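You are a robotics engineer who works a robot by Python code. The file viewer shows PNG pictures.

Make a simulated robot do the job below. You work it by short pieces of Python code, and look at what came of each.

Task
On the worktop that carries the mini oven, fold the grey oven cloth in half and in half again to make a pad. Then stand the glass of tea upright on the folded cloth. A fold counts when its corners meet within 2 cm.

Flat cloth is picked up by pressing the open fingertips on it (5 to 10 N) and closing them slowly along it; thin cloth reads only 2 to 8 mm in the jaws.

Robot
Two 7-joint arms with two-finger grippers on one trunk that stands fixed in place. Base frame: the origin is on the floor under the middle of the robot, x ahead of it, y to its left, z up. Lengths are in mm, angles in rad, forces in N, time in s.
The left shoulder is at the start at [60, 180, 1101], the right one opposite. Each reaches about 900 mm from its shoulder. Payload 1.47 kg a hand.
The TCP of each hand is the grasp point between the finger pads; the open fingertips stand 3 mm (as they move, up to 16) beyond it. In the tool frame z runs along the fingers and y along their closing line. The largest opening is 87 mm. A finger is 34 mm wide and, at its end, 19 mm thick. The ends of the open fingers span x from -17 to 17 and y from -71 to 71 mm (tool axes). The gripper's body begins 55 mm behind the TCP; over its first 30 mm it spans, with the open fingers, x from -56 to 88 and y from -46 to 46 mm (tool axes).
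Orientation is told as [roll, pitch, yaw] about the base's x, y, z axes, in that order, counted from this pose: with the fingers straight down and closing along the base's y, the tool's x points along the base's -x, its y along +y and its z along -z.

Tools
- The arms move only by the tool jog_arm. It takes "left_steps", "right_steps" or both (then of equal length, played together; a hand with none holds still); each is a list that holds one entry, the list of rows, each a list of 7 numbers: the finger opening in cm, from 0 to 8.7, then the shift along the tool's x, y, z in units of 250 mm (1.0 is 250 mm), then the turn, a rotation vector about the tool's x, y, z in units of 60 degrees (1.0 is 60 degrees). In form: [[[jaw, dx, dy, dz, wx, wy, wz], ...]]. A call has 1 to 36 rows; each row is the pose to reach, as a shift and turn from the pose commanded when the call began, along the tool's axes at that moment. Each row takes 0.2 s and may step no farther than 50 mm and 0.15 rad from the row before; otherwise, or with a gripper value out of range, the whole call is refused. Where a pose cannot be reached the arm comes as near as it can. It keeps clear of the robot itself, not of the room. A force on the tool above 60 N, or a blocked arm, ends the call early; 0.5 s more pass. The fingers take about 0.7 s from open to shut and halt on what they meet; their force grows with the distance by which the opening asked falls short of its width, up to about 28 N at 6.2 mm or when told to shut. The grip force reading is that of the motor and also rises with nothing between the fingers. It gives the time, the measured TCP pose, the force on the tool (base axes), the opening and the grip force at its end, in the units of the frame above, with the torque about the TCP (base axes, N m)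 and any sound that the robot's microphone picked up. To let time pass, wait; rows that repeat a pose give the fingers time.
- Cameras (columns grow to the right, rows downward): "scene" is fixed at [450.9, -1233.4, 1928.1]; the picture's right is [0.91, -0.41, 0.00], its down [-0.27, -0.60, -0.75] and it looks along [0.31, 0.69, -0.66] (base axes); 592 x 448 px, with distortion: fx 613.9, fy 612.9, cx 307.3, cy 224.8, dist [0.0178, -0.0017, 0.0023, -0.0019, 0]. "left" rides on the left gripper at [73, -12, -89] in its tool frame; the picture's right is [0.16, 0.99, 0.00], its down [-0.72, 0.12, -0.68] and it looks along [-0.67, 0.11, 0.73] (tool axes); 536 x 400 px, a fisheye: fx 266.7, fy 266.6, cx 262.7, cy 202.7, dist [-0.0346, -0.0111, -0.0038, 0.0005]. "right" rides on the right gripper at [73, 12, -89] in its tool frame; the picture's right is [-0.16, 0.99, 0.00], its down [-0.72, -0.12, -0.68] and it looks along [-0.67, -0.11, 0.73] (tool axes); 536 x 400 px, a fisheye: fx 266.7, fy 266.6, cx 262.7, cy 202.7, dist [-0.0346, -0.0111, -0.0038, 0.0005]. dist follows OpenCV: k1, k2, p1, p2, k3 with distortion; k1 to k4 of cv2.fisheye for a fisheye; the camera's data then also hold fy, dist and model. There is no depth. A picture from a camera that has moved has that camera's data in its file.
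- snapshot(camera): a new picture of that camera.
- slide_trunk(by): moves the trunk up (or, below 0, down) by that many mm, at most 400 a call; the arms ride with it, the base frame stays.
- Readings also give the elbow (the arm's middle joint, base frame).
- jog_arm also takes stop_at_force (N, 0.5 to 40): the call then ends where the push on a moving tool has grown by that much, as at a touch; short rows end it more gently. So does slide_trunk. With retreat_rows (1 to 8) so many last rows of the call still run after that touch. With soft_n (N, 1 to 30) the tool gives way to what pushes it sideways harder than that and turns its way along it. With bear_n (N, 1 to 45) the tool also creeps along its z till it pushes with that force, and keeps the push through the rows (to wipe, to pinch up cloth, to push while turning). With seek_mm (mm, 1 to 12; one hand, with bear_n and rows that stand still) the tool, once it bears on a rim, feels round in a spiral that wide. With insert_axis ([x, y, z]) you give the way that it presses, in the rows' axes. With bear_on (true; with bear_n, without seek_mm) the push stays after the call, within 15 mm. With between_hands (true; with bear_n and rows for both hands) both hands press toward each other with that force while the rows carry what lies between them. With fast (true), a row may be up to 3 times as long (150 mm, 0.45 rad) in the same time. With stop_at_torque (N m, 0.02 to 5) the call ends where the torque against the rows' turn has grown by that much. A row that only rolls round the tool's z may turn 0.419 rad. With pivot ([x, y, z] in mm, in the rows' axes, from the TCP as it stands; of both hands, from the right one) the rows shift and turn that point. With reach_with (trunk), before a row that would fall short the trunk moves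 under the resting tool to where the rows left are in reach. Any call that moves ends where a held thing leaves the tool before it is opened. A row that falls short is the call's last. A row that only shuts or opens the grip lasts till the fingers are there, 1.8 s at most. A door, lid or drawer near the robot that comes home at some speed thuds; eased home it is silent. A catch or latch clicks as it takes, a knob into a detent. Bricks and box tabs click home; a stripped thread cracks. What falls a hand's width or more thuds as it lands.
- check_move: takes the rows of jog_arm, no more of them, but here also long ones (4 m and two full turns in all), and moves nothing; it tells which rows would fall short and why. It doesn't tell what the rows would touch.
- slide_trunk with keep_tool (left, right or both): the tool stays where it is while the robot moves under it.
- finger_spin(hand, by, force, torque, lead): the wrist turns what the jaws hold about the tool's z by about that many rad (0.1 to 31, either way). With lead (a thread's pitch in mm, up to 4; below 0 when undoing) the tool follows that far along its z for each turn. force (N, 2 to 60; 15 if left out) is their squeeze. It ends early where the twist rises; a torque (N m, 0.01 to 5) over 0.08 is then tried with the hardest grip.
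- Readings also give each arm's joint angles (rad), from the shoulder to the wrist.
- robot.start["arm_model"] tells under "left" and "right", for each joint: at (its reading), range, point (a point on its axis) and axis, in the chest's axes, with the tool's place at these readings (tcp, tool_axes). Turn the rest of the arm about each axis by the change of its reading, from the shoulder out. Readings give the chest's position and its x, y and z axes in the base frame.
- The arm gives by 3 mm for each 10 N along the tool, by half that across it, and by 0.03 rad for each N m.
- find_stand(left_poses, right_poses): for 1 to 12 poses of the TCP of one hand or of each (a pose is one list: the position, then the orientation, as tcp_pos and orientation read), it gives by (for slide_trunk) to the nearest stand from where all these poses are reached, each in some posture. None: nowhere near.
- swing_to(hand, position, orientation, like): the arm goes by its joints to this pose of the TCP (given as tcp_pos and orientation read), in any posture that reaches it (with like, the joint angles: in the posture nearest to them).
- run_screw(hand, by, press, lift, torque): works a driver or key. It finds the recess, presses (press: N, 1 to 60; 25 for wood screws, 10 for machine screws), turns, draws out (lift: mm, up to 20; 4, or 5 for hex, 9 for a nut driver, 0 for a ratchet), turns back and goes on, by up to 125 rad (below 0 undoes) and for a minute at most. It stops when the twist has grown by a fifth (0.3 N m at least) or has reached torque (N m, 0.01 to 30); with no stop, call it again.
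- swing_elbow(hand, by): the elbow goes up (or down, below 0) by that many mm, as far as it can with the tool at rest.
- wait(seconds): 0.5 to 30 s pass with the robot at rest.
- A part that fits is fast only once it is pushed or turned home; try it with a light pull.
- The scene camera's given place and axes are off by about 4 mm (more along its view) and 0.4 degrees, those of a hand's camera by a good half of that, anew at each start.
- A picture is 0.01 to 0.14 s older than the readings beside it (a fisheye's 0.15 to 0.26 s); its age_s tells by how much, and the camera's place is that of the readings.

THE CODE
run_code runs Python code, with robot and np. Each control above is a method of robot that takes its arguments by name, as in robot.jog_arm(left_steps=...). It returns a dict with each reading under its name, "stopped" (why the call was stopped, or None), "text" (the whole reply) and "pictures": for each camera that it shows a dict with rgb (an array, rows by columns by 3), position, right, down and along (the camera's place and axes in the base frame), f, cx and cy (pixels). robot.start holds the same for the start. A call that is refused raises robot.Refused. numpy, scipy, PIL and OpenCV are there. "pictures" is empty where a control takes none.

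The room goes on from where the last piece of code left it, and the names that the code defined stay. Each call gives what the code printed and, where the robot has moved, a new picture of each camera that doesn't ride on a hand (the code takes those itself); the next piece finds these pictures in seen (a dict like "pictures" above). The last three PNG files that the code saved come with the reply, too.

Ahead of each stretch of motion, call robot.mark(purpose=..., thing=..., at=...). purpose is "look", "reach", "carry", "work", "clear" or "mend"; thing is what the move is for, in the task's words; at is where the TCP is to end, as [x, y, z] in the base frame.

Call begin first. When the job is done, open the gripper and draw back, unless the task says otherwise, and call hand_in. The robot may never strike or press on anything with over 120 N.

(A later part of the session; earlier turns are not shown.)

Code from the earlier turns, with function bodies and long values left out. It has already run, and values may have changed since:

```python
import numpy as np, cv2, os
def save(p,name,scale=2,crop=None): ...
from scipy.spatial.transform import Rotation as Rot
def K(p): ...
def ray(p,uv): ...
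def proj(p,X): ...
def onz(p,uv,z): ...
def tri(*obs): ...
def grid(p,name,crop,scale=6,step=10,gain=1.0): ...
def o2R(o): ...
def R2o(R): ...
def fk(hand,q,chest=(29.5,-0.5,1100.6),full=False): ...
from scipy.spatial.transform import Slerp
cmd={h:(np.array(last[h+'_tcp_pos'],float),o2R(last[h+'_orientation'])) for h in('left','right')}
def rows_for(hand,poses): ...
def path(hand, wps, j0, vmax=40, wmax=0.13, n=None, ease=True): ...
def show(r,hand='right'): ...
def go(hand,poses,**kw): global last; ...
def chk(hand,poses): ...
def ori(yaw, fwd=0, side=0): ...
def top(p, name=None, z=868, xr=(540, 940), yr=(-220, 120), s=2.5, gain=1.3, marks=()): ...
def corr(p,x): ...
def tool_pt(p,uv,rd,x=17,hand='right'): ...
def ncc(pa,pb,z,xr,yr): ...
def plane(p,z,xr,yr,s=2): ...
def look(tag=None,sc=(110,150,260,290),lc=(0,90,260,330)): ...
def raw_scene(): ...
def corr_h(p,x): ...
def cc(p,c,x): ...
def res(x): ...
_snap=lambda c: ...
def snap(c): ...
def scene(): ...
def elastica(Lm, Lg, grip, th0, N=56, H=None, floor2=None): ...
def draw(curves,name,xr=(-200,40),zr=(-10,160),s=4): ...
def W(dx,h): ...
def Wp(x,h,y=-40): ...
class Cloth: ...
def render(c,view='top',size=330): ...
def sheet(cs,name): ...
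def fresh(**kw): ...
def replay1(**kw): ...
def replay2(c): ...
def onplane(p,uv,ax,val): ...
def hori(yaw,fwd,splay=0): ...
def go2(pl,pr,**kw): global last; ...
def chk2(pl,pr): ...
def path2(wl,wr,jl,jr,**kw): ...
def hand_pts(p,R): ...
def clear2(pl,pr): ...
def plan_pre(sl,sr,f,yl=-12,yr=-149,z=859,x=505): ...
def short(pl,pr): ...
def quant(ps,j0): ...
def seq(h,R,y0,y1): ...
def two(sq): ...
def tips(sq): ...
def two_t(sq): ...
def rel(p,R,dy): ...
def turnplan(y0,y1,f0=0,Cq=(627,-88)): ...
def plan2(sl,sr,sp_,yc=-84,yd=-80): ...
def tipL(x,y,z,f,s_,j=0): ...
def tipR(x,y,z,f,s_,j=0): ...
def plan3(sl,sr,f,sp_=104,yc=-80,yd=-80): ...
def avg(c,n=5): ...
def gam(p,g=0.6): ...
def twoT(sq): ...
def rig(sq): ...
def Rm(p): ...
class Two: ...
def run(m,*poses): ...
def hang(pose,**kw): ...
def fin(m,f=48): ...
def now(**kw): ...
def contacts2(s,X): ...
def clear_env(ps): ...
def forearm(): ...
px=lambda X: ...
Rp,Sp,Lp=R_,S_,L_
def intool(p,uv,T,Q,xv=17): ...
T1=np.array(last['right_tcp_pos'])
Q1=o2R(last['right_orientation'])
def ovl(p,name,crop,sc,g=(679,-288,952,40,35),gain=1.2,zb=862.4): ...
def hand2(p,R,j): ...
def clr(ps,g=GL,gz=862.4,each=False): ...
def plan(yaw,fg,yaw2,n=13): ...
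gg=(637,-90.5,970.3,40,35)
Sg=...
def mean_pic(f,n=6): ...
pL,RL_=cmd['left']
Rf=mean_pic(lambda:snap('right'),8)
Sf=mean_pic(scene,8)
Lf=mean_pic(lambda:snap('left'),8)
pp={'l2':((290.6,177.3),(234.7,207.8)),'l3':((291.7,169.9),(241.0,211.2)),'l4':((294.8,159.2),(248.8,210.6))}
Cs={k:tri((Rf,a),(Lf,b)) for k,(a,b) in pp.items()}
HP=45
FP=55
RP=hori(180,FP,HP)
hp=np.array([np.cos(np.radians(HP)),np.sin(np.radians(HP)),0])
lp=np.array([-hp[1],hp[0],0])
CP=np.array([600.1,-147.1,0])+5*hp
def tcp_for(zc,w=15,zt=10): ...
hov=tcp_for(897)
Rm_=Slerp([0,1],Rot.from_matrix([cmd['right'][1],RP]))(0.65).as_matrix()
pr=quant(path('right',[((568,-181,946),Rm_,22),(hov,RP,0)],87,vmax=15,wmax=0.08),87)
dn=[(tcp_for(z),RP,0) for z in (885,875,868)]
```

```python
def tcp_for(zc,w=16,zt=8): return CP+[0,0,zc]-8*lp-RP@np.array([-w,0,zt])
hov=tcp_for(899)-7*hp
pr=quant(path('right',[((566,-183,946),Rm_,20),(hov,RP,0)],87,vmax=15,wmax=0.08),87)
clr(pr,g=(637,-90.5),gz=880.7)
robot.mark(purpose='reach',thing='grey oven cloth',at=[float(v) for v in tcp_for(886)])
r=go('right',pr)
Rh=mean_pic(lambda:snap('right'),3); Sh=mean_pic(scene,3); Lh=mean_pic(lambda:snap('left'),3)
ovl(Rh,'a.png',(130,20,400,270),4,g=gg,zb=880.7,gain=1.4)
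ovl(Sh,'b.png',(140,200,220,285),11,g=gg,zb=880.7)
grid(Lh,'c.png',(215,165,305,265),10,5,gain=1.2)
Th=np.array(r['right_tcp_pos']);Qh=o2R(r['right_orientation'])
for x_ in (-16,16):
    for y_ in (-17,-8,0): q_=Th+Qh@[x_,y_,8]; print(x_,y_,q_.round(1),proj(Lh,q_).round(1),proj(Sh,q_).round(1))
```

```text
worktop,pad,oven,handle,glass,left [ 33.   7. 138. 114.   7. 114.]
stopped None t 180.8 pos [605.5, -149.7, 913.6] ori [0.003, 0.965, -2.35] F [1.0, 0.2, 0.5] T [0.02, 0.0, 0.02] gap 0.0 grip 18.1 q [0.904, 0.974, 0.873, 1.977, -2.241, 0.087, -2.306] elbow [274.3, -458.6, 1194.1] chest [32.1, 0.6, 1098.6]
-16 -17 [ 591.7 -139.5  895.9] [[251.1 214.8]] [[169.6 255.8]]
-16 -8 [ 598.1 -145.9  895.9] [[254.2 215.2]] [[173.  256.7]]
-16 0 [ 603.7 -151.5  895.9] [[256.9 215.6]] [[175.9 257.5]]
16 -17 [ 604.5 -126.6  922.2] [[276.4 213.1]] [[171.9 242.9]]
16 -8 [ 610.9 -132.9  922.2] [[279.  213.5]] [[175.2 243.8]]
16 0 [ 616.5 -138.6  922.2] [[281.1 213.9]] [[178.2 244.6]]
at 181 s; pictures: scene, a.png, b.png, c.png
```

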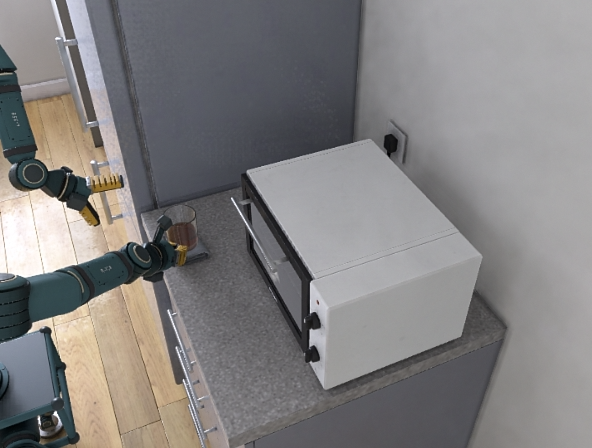

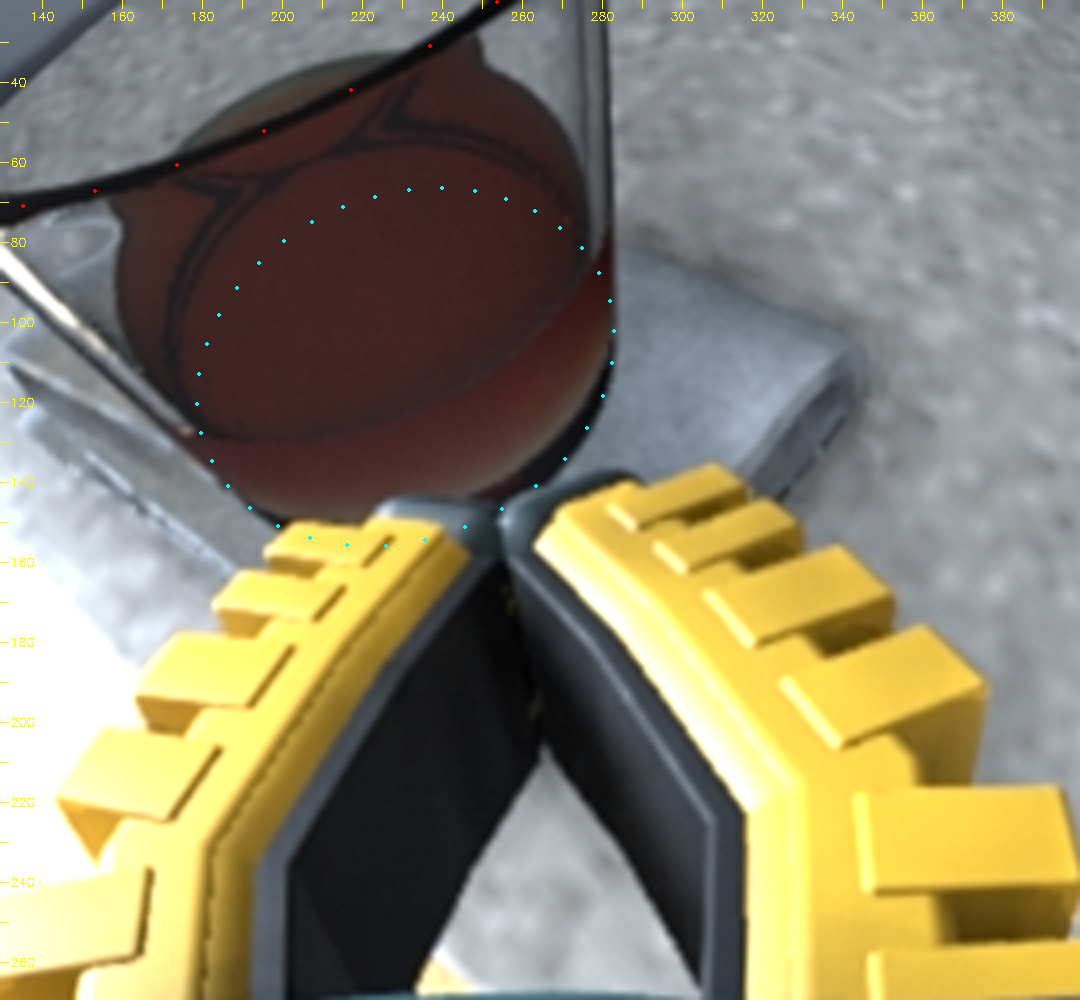

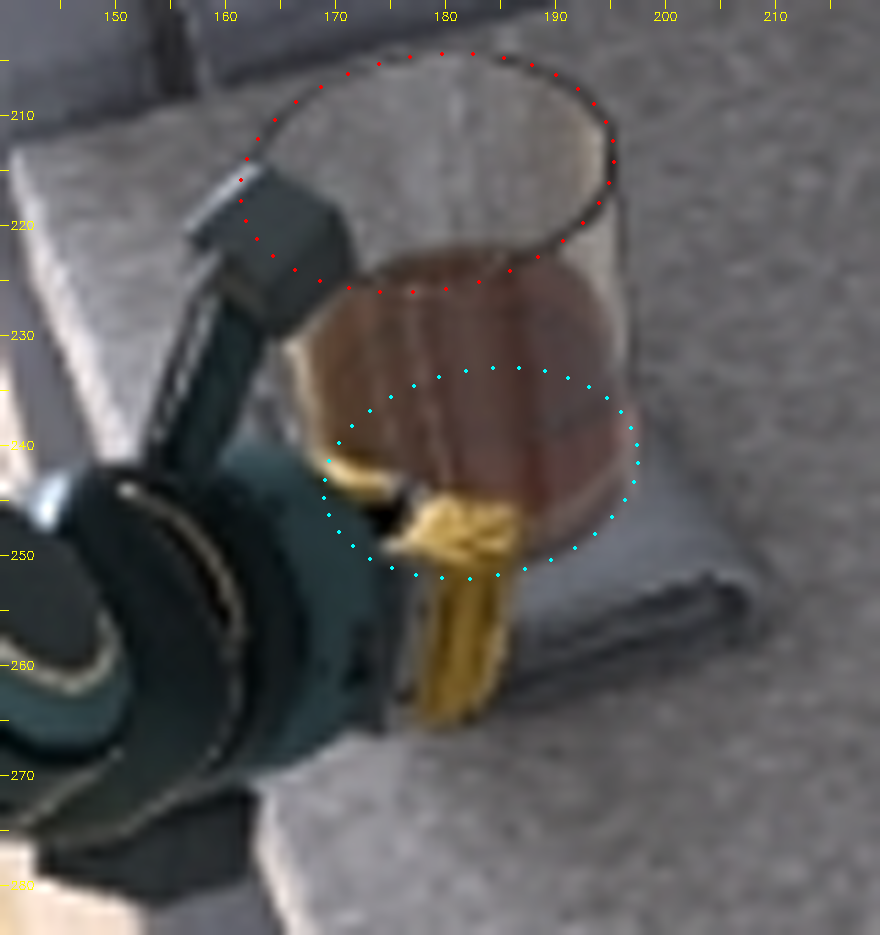

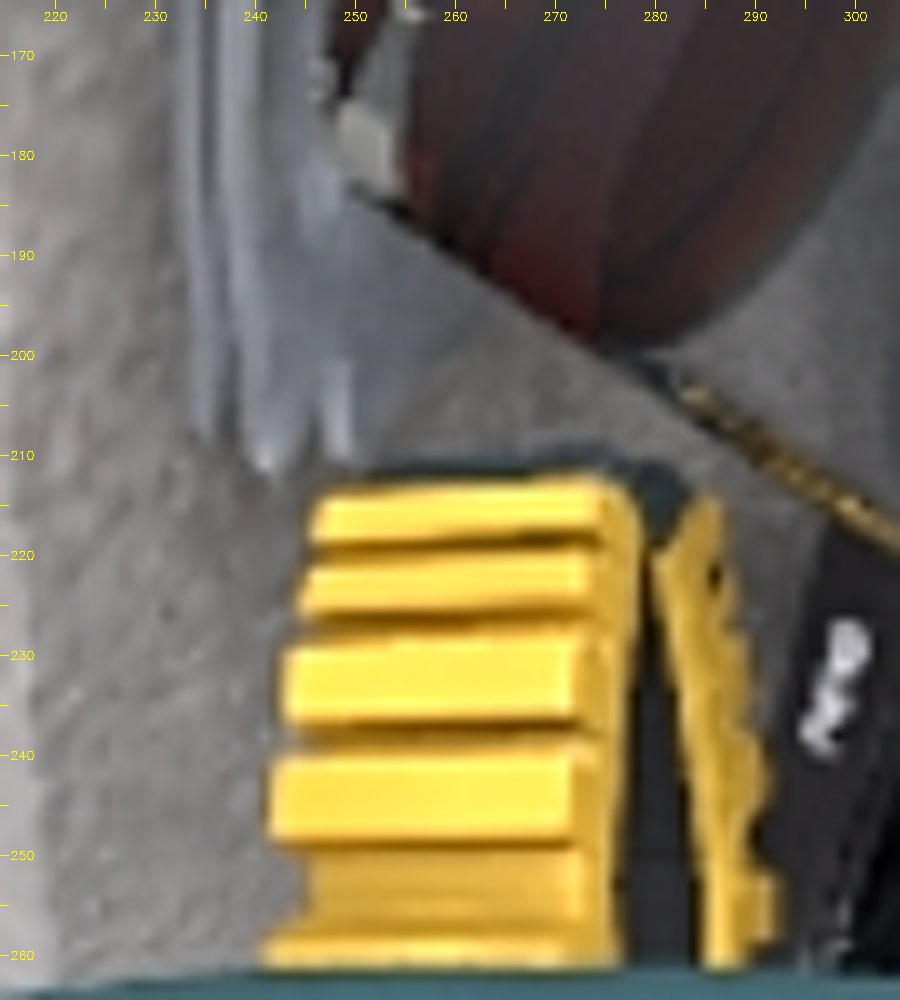

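```python
p0=cmd['right'][0].copy(); print(p0)
dxy=np.array([2.5,0.5,0])
pr=[(p0+dxy*k+[0,0,z-p0[2]],RP,0) for k,z in ((.5,912),(1,908.5),(1,905.5),(1,903),(1,901),(1,899.3),(1,897.8),(1,896.3),(1,894.8),(1,893.3),(1,891.8),(1,890.3))]
robot.mark(purpose='work',thing='grey oven cloth',at=[float(v) for v in p0+dxy+[0,0,895-p0[2]]])
r=go('right',pr,stop_at_force=9)
r=robot.wait(seconds=2); show(r)
Rh=snap('right'); Sh=scene(); Lh=mean_pic(lambda:snap('left'),3)
ovl(Rh,'a.png',(130,20,400,270),4,g=gg,zb=880.7,gain=1.4)
ovl(Sh,'b.png',(140,200,220,285),11,g=gg,zb=880.7)
grid(Lh,'c.png',(215,165,305,265),10,5,gain=1.2)
```

```text
[ 606.1981 -152.3156  916.695 ]
stopped None t 183.5 pos [607.8, -150.8, 889.5] ori [0.003, 0.965, -2.35] F [-0.4, -0.3, 1.8] T [0.01, 0.03, 0.02] gap 0.0 grip 18.6 q [0.918, 1.052, 0.873, 1.95, -2.285, 0.11, -2.328] elbow [285.4, -463.5, 1165.5] chest [32.1, 0.7, 1098.6]
stopped None t 185.5 pos [607.7, -150.9, 889.4] ori [0.003, 0.965, -2.352] F [0.0, 0.7, 1.8] T [0.02, -0.01, 0.01] gap 0.0 grip 17.7 q [0.918, 1.052, 0.873, 1.95, -2.285, 0.11, -2.328] elbow [285.4, -463.5, 1165.5] chest [32.0, 0.7, 1098.6]
at 186 s; pictures: scene, a.png, b.png, c.png
```

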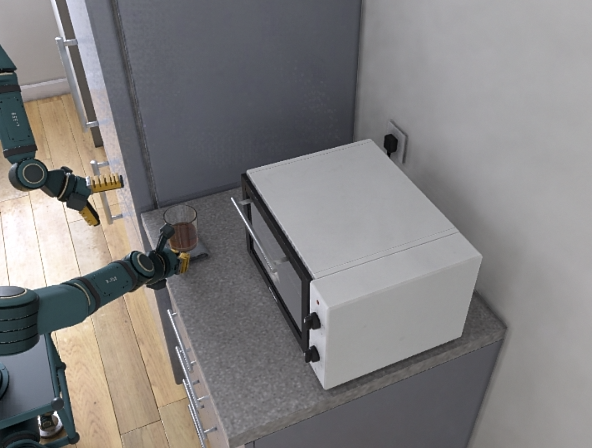

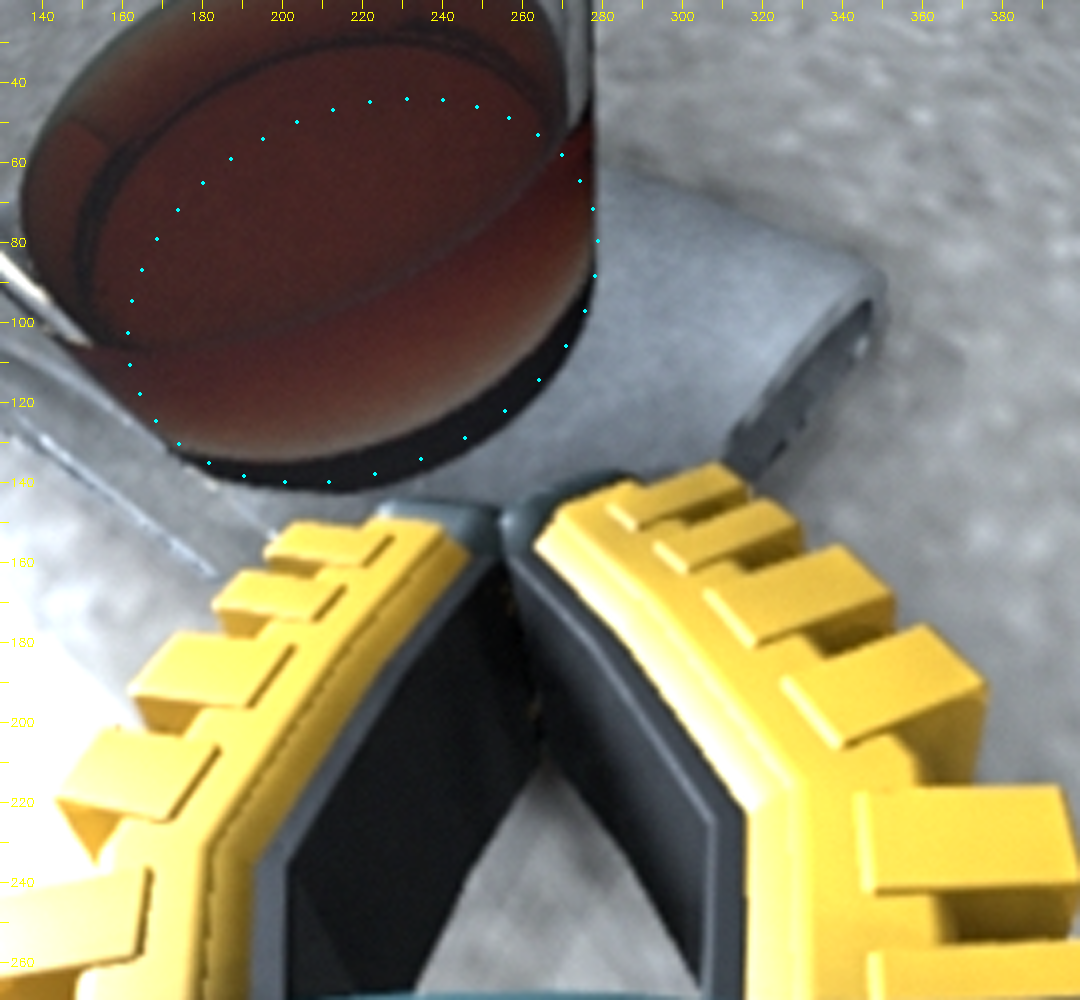

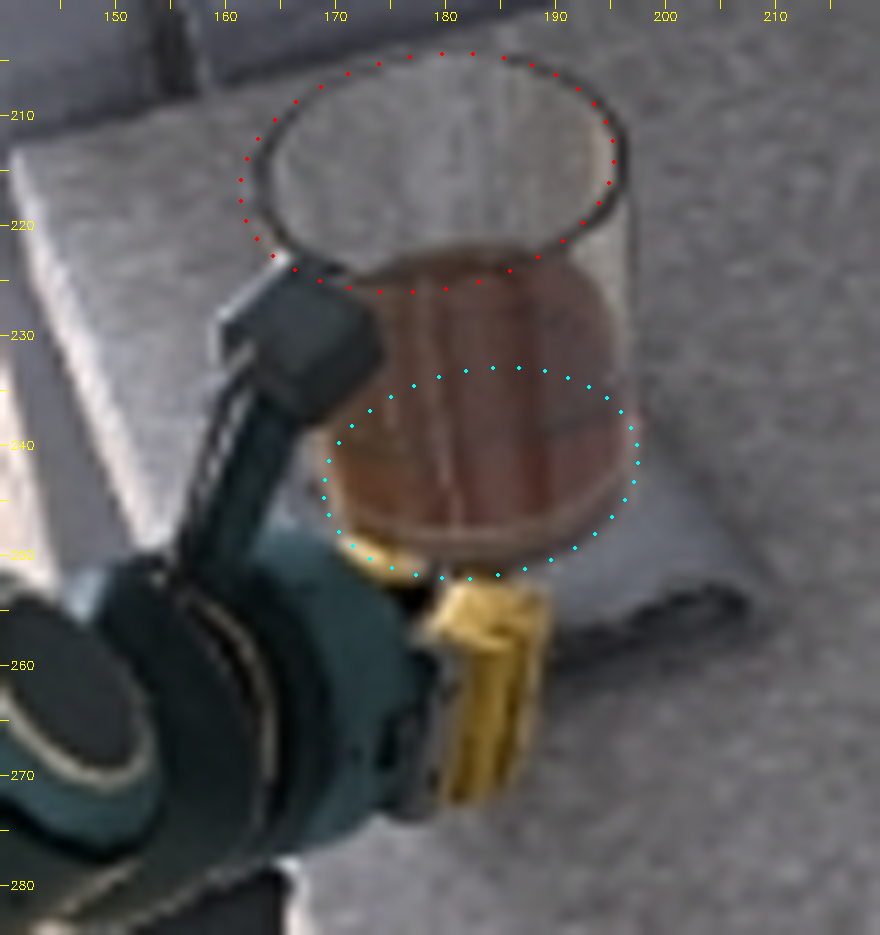

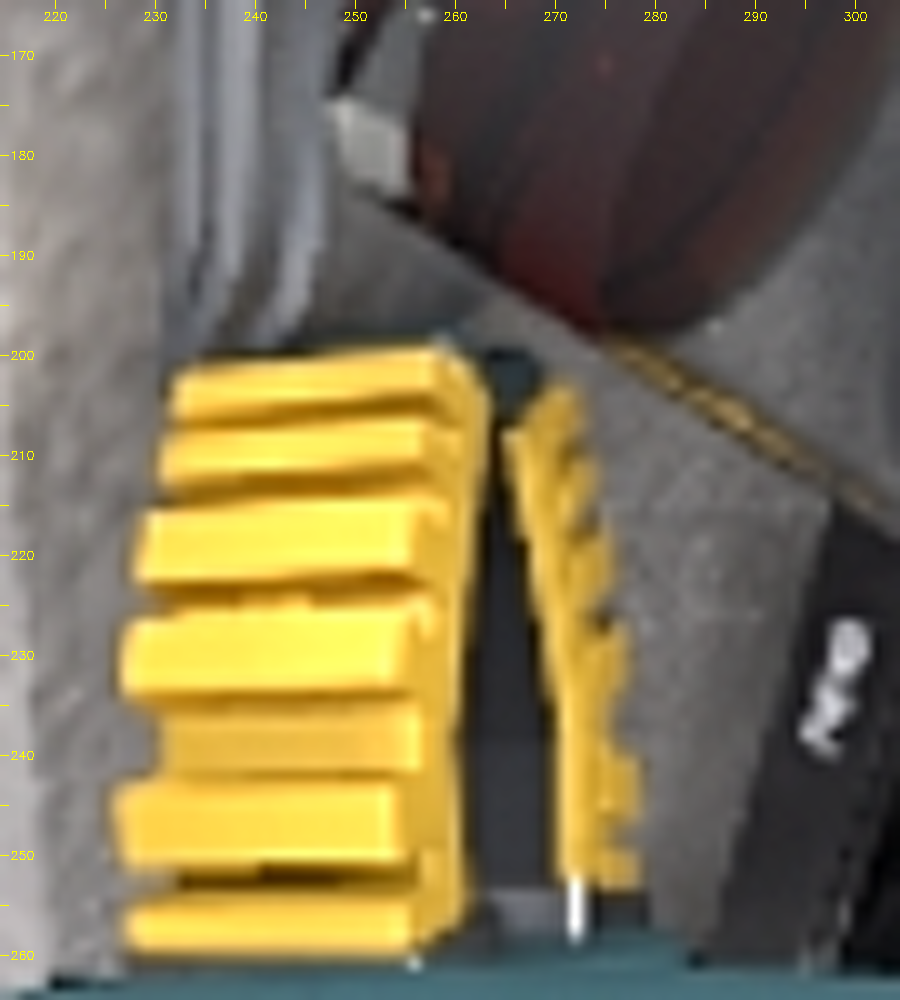

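```python
r=robot.wait(seconds=4)
p0=cmd['right'][0].copy()
o_=[(0,3,0),(0,9,0),(1,17,4),(5,26,10),(15,35,20),(32,43,35),(54,49,52),(77,54,68),(96,57,80),(108,59,87),(112,60,87)]
pr=[(p0-b*hp+[0,0,u],RP,j) for b,u,j in o_]
clr(pr,g=(638,-90.5),gz=880.7); chk('right',pr)
robot.mark(purpose='clear',thing='grey oven cloth',at=[float(v) for v in pr[-1][0]])
r=go('right',pr)
if r['stopped']: print('STOPPED')
Rh=mean_pic(lambda:snap('right'),6); Sh=mean_pic(scene,6); Lh=mean_pic(lambda:snap('left'),6)
ovl(Rh,'a.png',(170,0,370,180),5,g=gg,zb=880.7,gain=1.4)
ovl(Sh,'b.png',(140,195,220,285),11,g=gg,zb=880.7)
grid(Lh,'c.png',(222,180,267,222),22,5,gain=1.3)
```

```text
worktop,pad,oven,handle,glass,left [  9.   0. 135. 114.   7. 148.]
every row is in reach
stopped None t 192.2 pos [528.8, -229.6, 947.5] ori [0.011, 0.962, -2.346] F [1.1, -0.4, -0.1] T [0.0, 0.03, 0.01] gap 87.1 grip 0.1 q [1.178, 0.731, 0.913, 2.169, -2.251, -0.105, -2.314] elbow [187.4, -482.3, 1263.2] chest [32.1, 0.7, 1098.6]
at 192 s; pictures: scene, a.png, b.png, c.png
```

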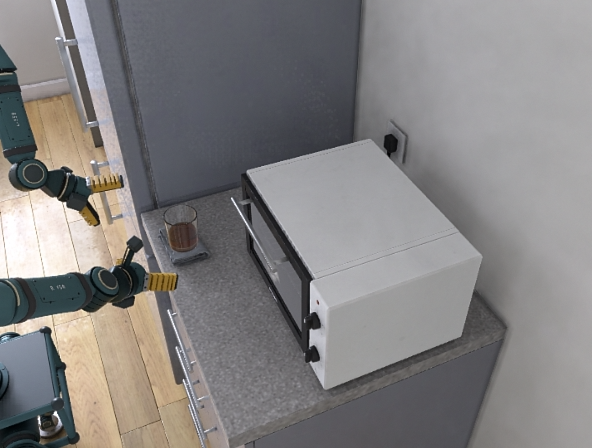

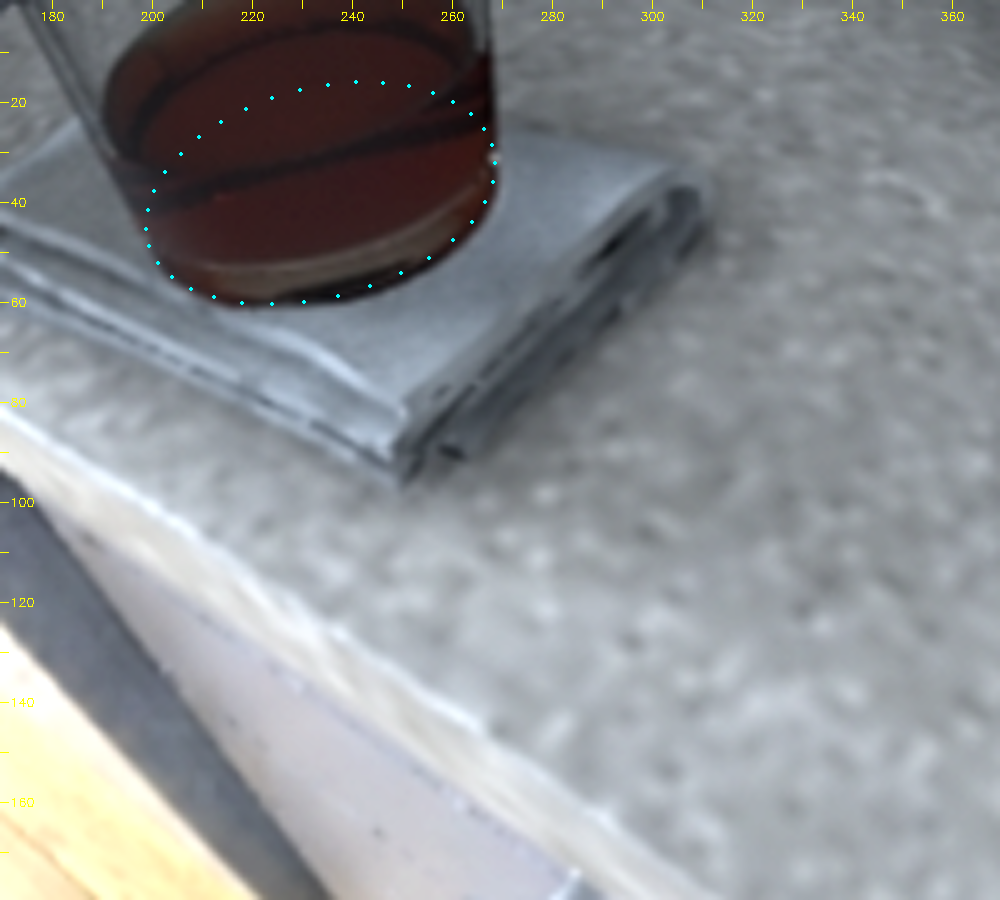

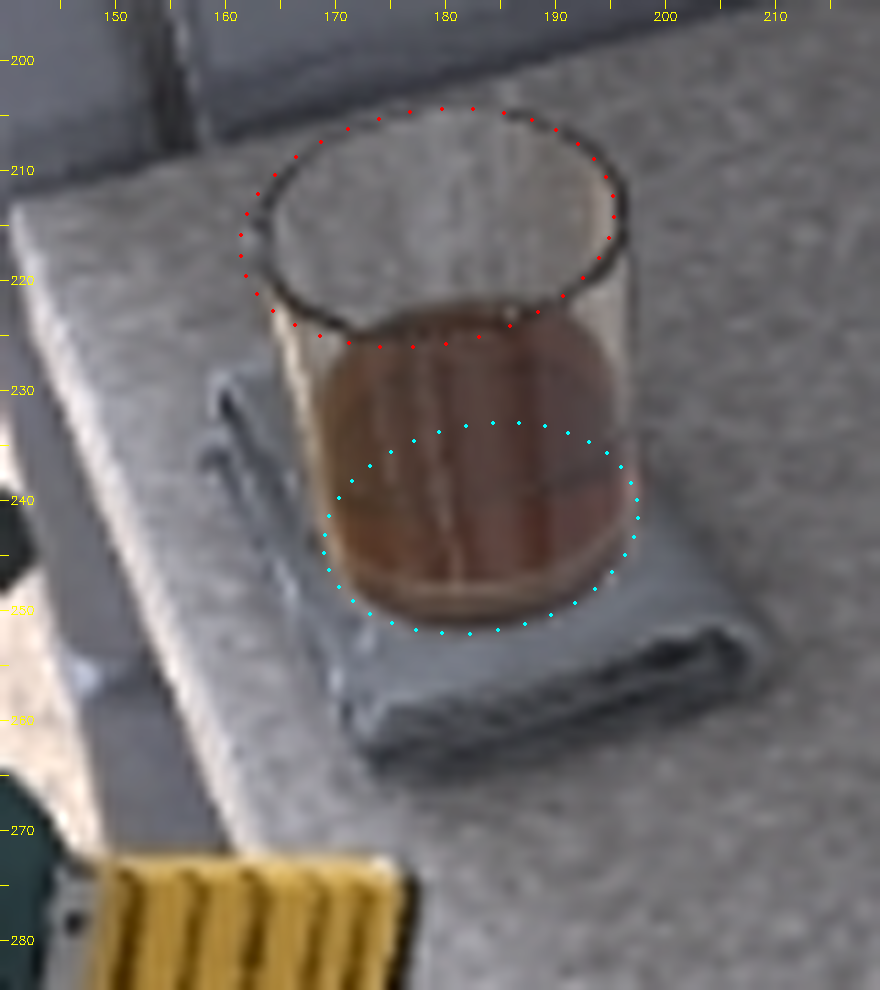

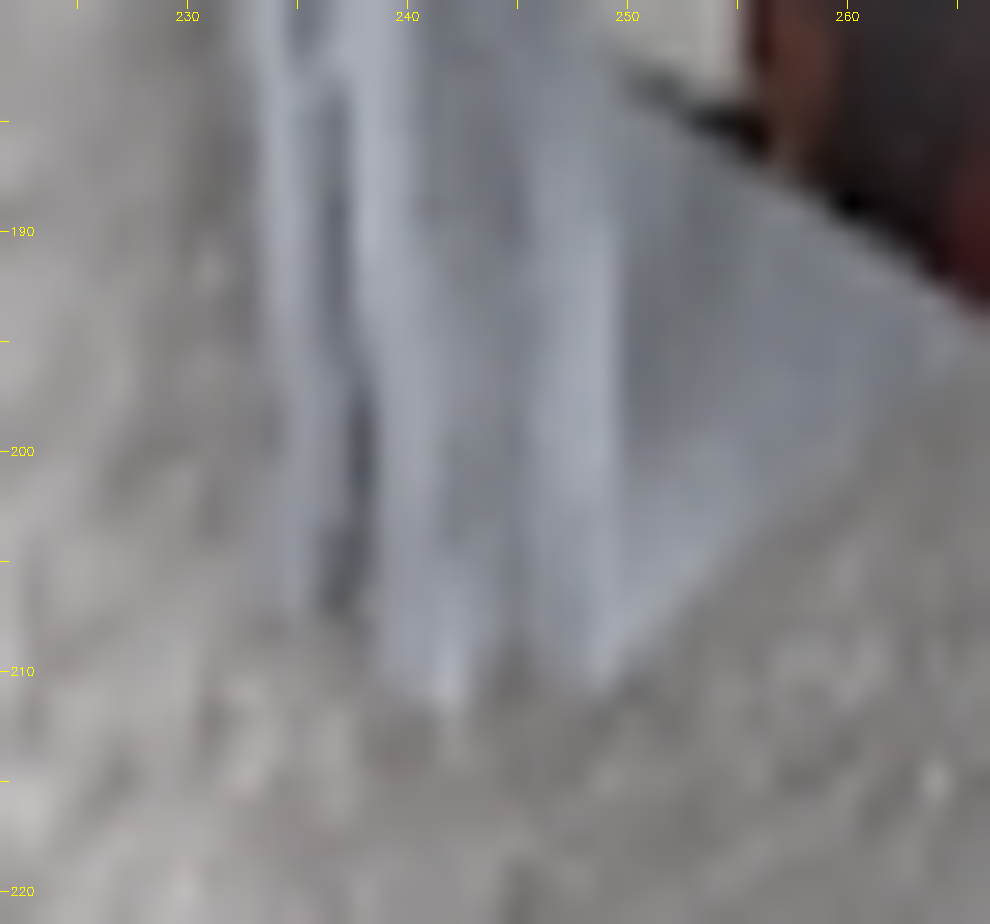

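```python
def rimfit(p,g0):
    from scipy.ndimage import map_coordinates, gaussian_filter
    G=gaussian_filter(p['rgb'].astype(float).mean(2),0.5); a=np.linspace(0,2*np.pi,90,endpoint=False); best=[]
    for dx in np.arange(-5,6.1,.25):
        for dy in np.arange(-5,5.1,.25):
            v=0
            for r_,w in ((38,1),(34,-.5),(42,-.5)):
                uv=proj(p,np.c_[g0[0]+dx+r_*np.cos(a),g0[1]+dy+r_*np.sin(a),np.full(90,g0[2])]); v+=w*map_coordinates(G,[uv[:,1],uv[:,0]],order=1).mean()
            best.append((v,dx,dy))
    return min(best)[1:]
r=robot.wait(seconds=12)
R2p=mean_pic(lambda:snap('right'),8); S2p=mean_pic(scene,8); L2p=mean_pic(lambda:snap('left'),8)
for nm,p_ in (('released',Sg),('before press',Sf),('after press',Sh),('+12 s',S2p)): print(nm,rimfit(p_,(637,-90.5,970.3)))
grid(R2p,'a.png',(230,62,275,104),22,5,gain=1.6)
grid(L2p,'b.png',(222,180,267,222),22,5,gain=1.3)
ovl(L2p,'c.png',(195,80,395,260),5,g=gg,zb=880.7)
```

```text
released (np.float64(1.5), np.float64(0.25))
before press (np.float64(1.5), np.float64(0.25))
after press (np.float64(3.5), np.float64(-0.75))
+12 s (np.float64(3.5), np.float64(-0.75))
at 204 s; pictures: scene, a.png, b.png, c.png
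```

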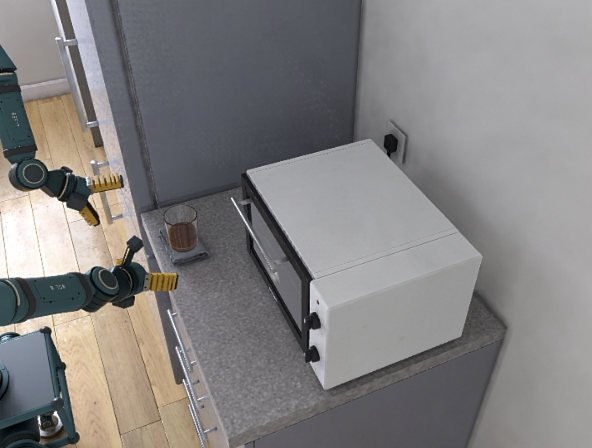

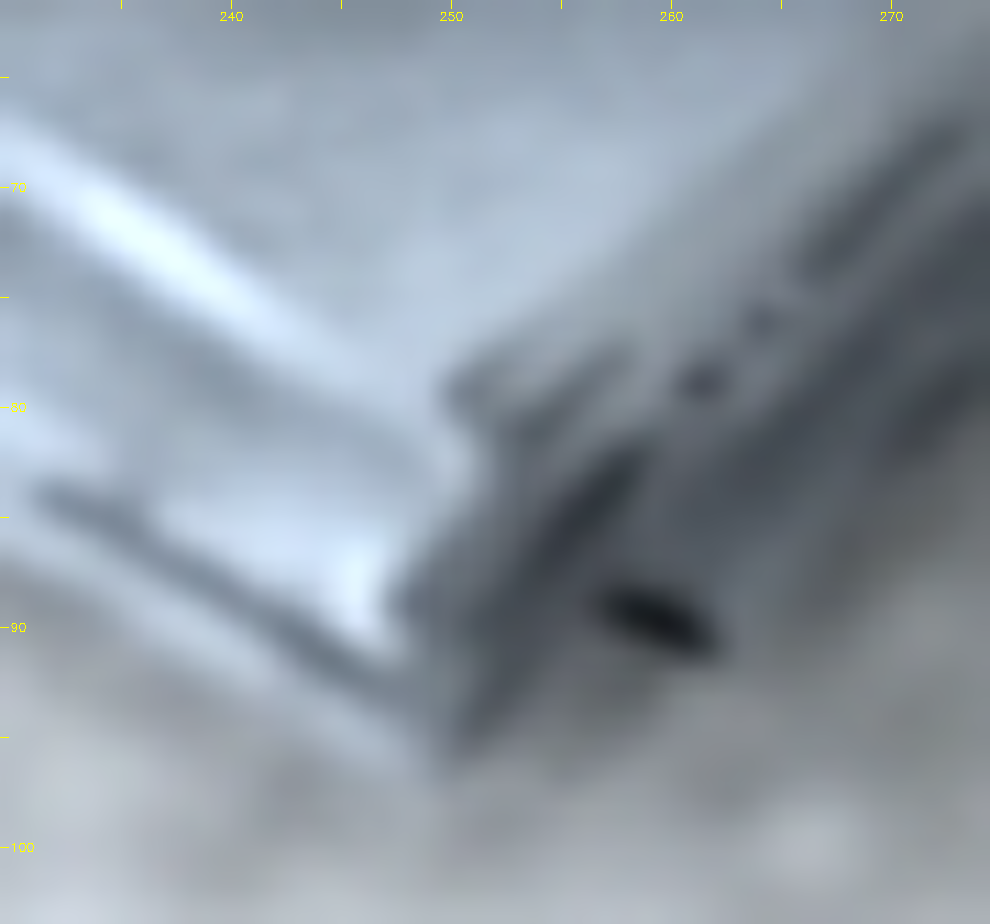

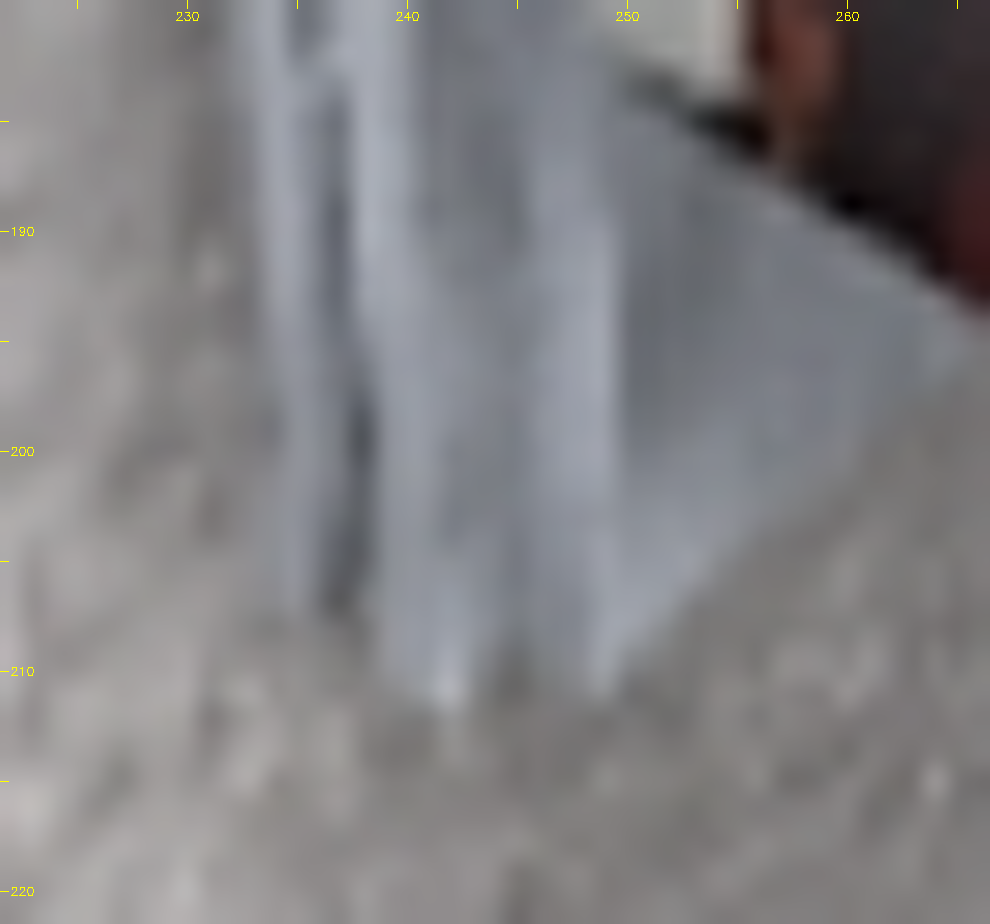

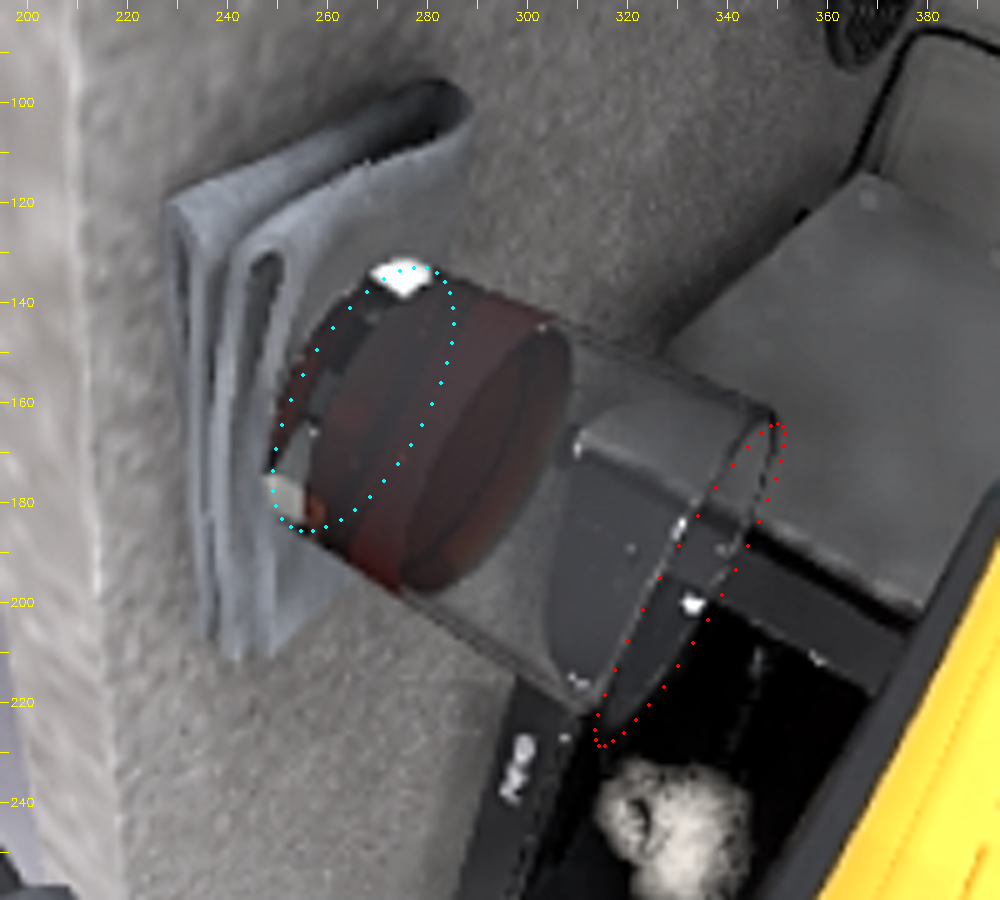

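```python
pp={'l2':((249.3,95.8),(234.6,207.7)),'l3':((247.9,90.3),(240.8,211.3)),'l4':((250.4,81.3),(247.6,210.7))}
Cs={k:tri((R2p,a),(L2p,b)) for k,(a,b) in pp.items()}; print(Cs)
z2=Cs['l2'][0][2]
for z in (864.6,z2-4.5,z2-3):
    c1=onz(R2p,(262.4,90.2),z); print(round(z,1),c1.round(1),'3d',[np.linalg.norm(c1-Cs[k][0]).round(1) for k in Cs],'xy',[np.linalg.norm((c1-Cs[k][0])[:2]).round(1) for k in Cs])
print(np.linalg.norm(Cs['l2'][0]-Cs['l4'][0]))
```

```text
{'l2': (array([ 592.9, -148.4,  868.5]), [np.float64(0.4), np.float64(0.4)]), 'l3': (array([ 593.3, -148.8,  877.9]), [np.float64(0.3), np.float64(0.3)]), 'l4': (array([ 599.1, -147.9,  883.9]), [np.float64(0.4), np.float64(0.4)])}
864.6 [ 606.3 -151.4  864.6] 3d [np.float64(14.3), np.float64(18.8), np.float64(20.9)] xy [np.float64(13.8), np.float64(13.3), np.float64(8.0)]
864.0 [ 606.6 -151.1  864. ] 3d [np.float64(14.7), np.float64(19.4), np.float64(21.5)] xy [np.float64(14.0), np.float64(13.5), np.float64(8.2)]
865.5 [ 605.9 -151.9  865.5] 3d [np.float64(13.8), np.float64(17.9), np.float64(20.0)] xy [np.float64(13.5), np.float64(13.0), np.float64(7.9)]
16.608732642799687
at 204 s; pictures: none, as the robot has not moved
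```

```python
pt=np.array([601.1,-152.3,0.])
Sb=S2p
pr=quant(path('right',[(pt+[0,0,930]-45*hp,RP,15),(pt+[0,0,909],RP,0)],87,vmax=17),87)
print([round(j) for p,R,j in pr]); clr(pr,g=(640,-91),gz=880.7)
dn=[(pt+[0,0,z],RP,0) for z in (905,901,897,894,891.5,889.5,888,886.8,885.6,884.5,883.5)]
tx=robot.check_move(right_steps=[rows_for('right',pr+dn)])['text']; print(tx)
if tx.startswith('every'):
    robot.mark(purpose='reach',thing='grey oven cloth',at=[601.1,-152.3,900.])
    r=go('right',pr)
    robot.mark(purpose='work',thing='grey oven cloth',at=[601.1,-152.3,885.])
    r=go('right',dn,stop_at_force=6)
    r=robot.wait(seconds=4); show(r)
    Rh=snap('right'); Sh=mean_pic(scene,4); Lh=mean_pic(lambda:snap('left'),3)
    ovl(Rh,'a.png',(130,20,400,270),4,g=gg,zb=880.7,gain=1.4)
    grid(Lh,'c.png',(210,165,290,245),12,5,gain=1.2); print(rimfit(Sh,(637,-90.5,970.3)))
```

```text
[83, 71, 55, 39, 23, 13, 9, 4, 0, 0]
worktop,pad,oven,handle,glass,left [ 25.   0. 143. 121.  13. 149.]
every row is in reach
stopped None t 206.4 pos [600.2, -150.5, 906.5] ori [0.002, 0.965, -2.346] F [-0.2, 0.1, 0.2] T [-0.03, 0.02, 0.0] gap 0.0 grip 17.7 q [0.923, 0.997, 0.881, 1.988, -2.255, 0.099, -2.32] elbow [276.2, -464.7, 1184.8] chest [32.1, 0.7, 1098.6]
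stopped None t 209.1 pos [600.2, -151.5, 882.2] ori [0.002, 0.967, -2.346] F [0.4, 0.3, 4.1] T [-0.01, 0.0, -0.01] gap 0.0 grip 17.8 q [0.946, 1.073, 0.887, 1.969, -2.302, 0.124, -2.34] elbow [277.5, -468.7, 1158.1] chest [31.9, 0.8, 1098.7]
stopped None t 213.1 pos [600.2, -151.5, 882.2] ori [0.002, 0.967, -2.348] F [-0.8, 0.6, 2.8] T [0.04, -0.01, -0.01] gap 0.0 grip 18.6 q [0.946, 1.072, 0.887, 1.969, -2.302, 0.124, -2.34] elbow [277.5, -468.7, 1158.1] chest [31.9, 0.7, 1098.6]
(np.float64(3.75), np.float64(-0.25))
at 213 s; pictures: scene, a.png, c.png
```

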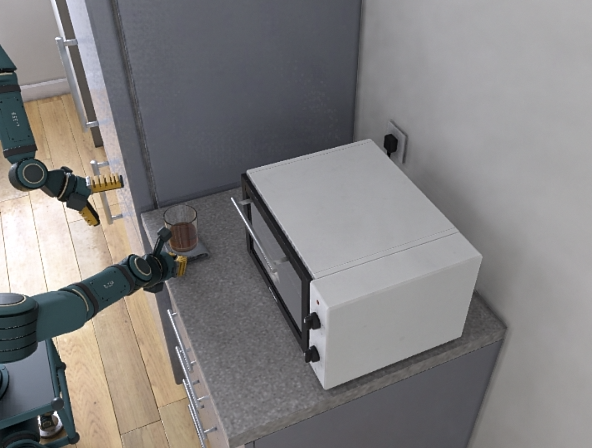

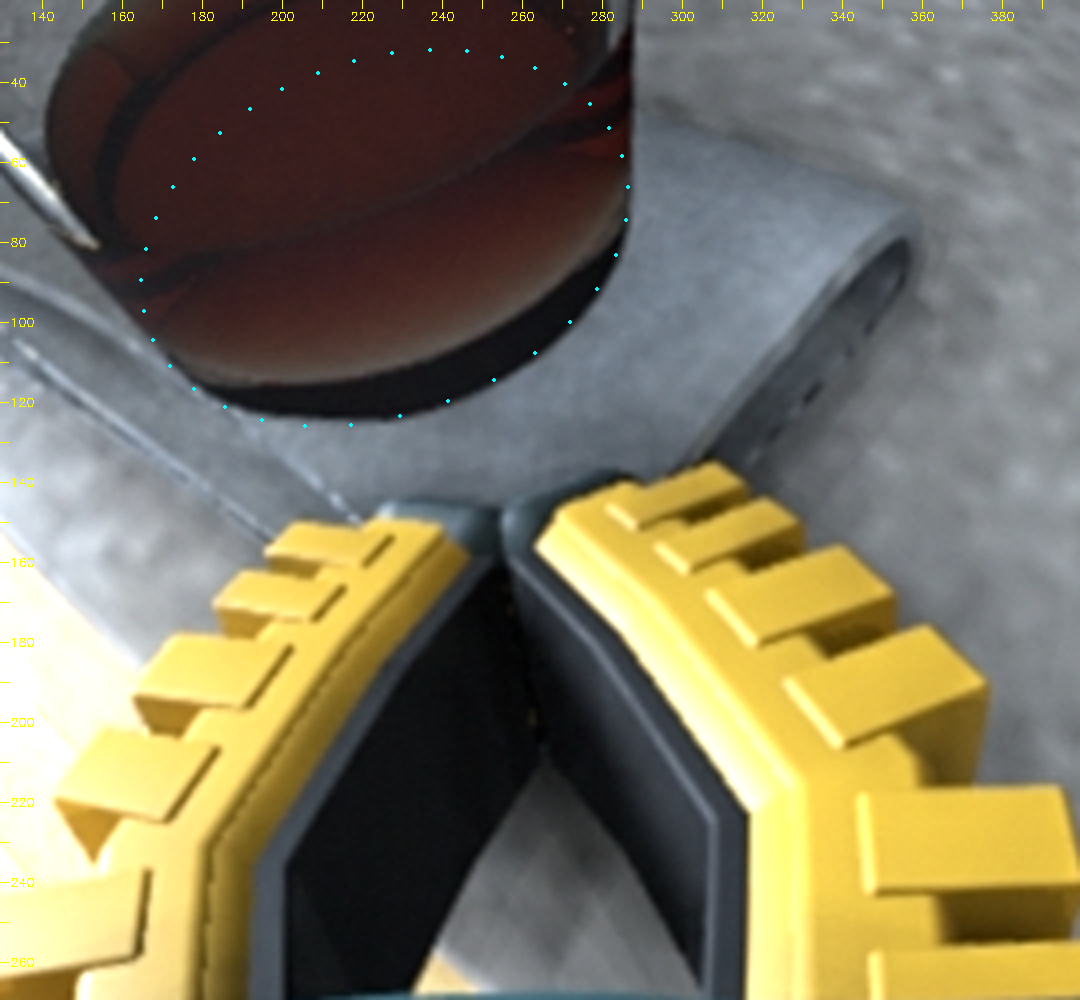

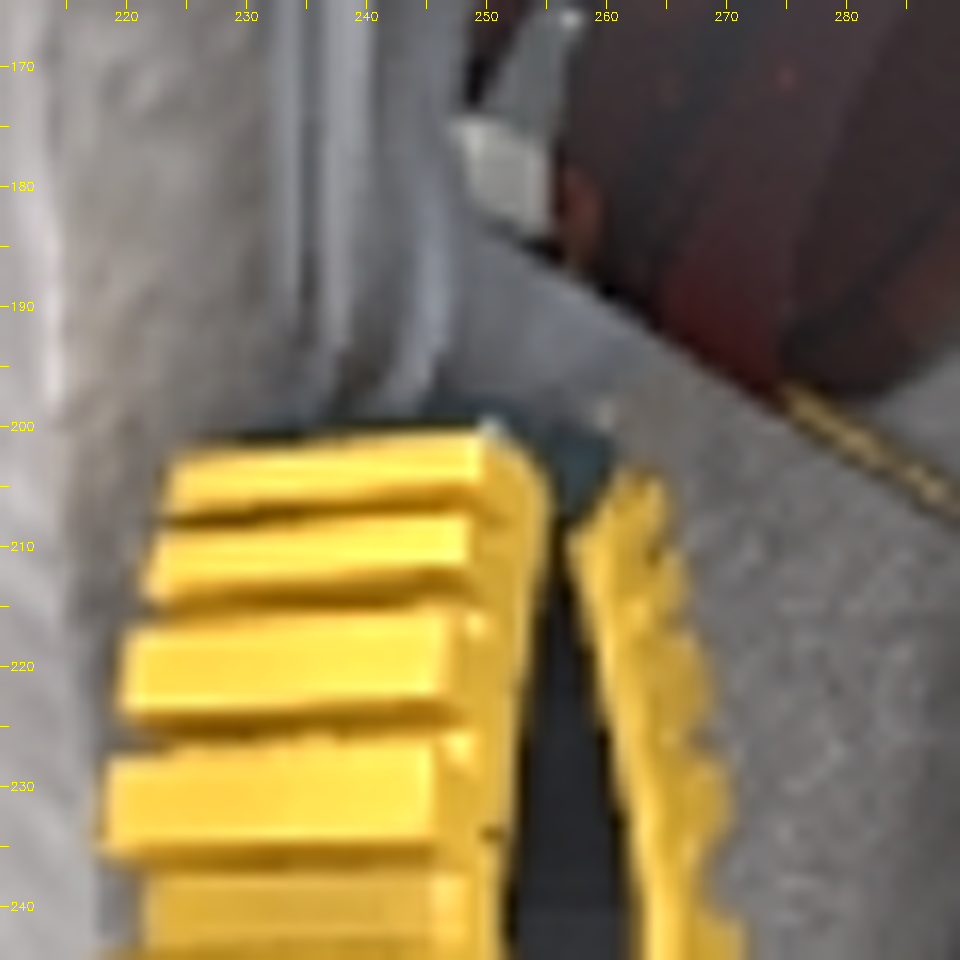

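```python
r=robot.wait(seconds=5)
p0=cmd['right'][0].copy()
o_=[(0,3,0),(0,9,0),(0,18,4),(3,29,10),(12,40,20),(28,49,35),(50,56,52),(72,61,68),(91,64,80),(103,66,87),(107,67,87)]
pr=[(p0-b*hp+[0,0,u],RP,j) for b,u,j in o_]
clr(pr,g=(640,-91),gz=880.7); chk('right',pr)
robot.mark(purpose='clear',thing='grey oven cloth',at=[float(v) for v in pr[-1][0]])
r=go('right',pr)
if r['stopped']: print('STOPPED')
r=robot.wait(seconds=3)
R3p=mean_pic(lambda:snap('right'),8); S3p=mean_pic(scene,8); L3p=mean_pic(lambda:snap('left'),8)
print(rimfit(S3p,(637,-90.5,970.3)))
grid(R3p,'a.png',(230,62,275,104),22,5,gain=1.6)
grid(L3p,'b.png',(222,180,267,222),22,5,gain=1.3)
ovl(L3p,'c.png',(195,80,395,260),5,g=gg,zb=880.7)
```

```text
worktop,pad,oven,handle,glass,left [  3.   0. 142. 121.  14. 146.]
every row is in reach
stopped None t 220.6 pos [523.8, -226.9, 948.0] ori [0.006, 0.962, -2.346] F [0.4, 0.6, 0.2] T [0.0, -0.03, 0.05] gap 87.4 grip 0.1 q [1.194, 0.737, 0.932, 2.187, -2.253, -0.086, -2.314] elbow [181.9, -481.4, 1261.0] chest [32.0, 0.6, 1098.6]
(np.float64(3.5), np.float64(-0.75))
at 224 s; pictures: scene, a.png, b.png, c.png
```

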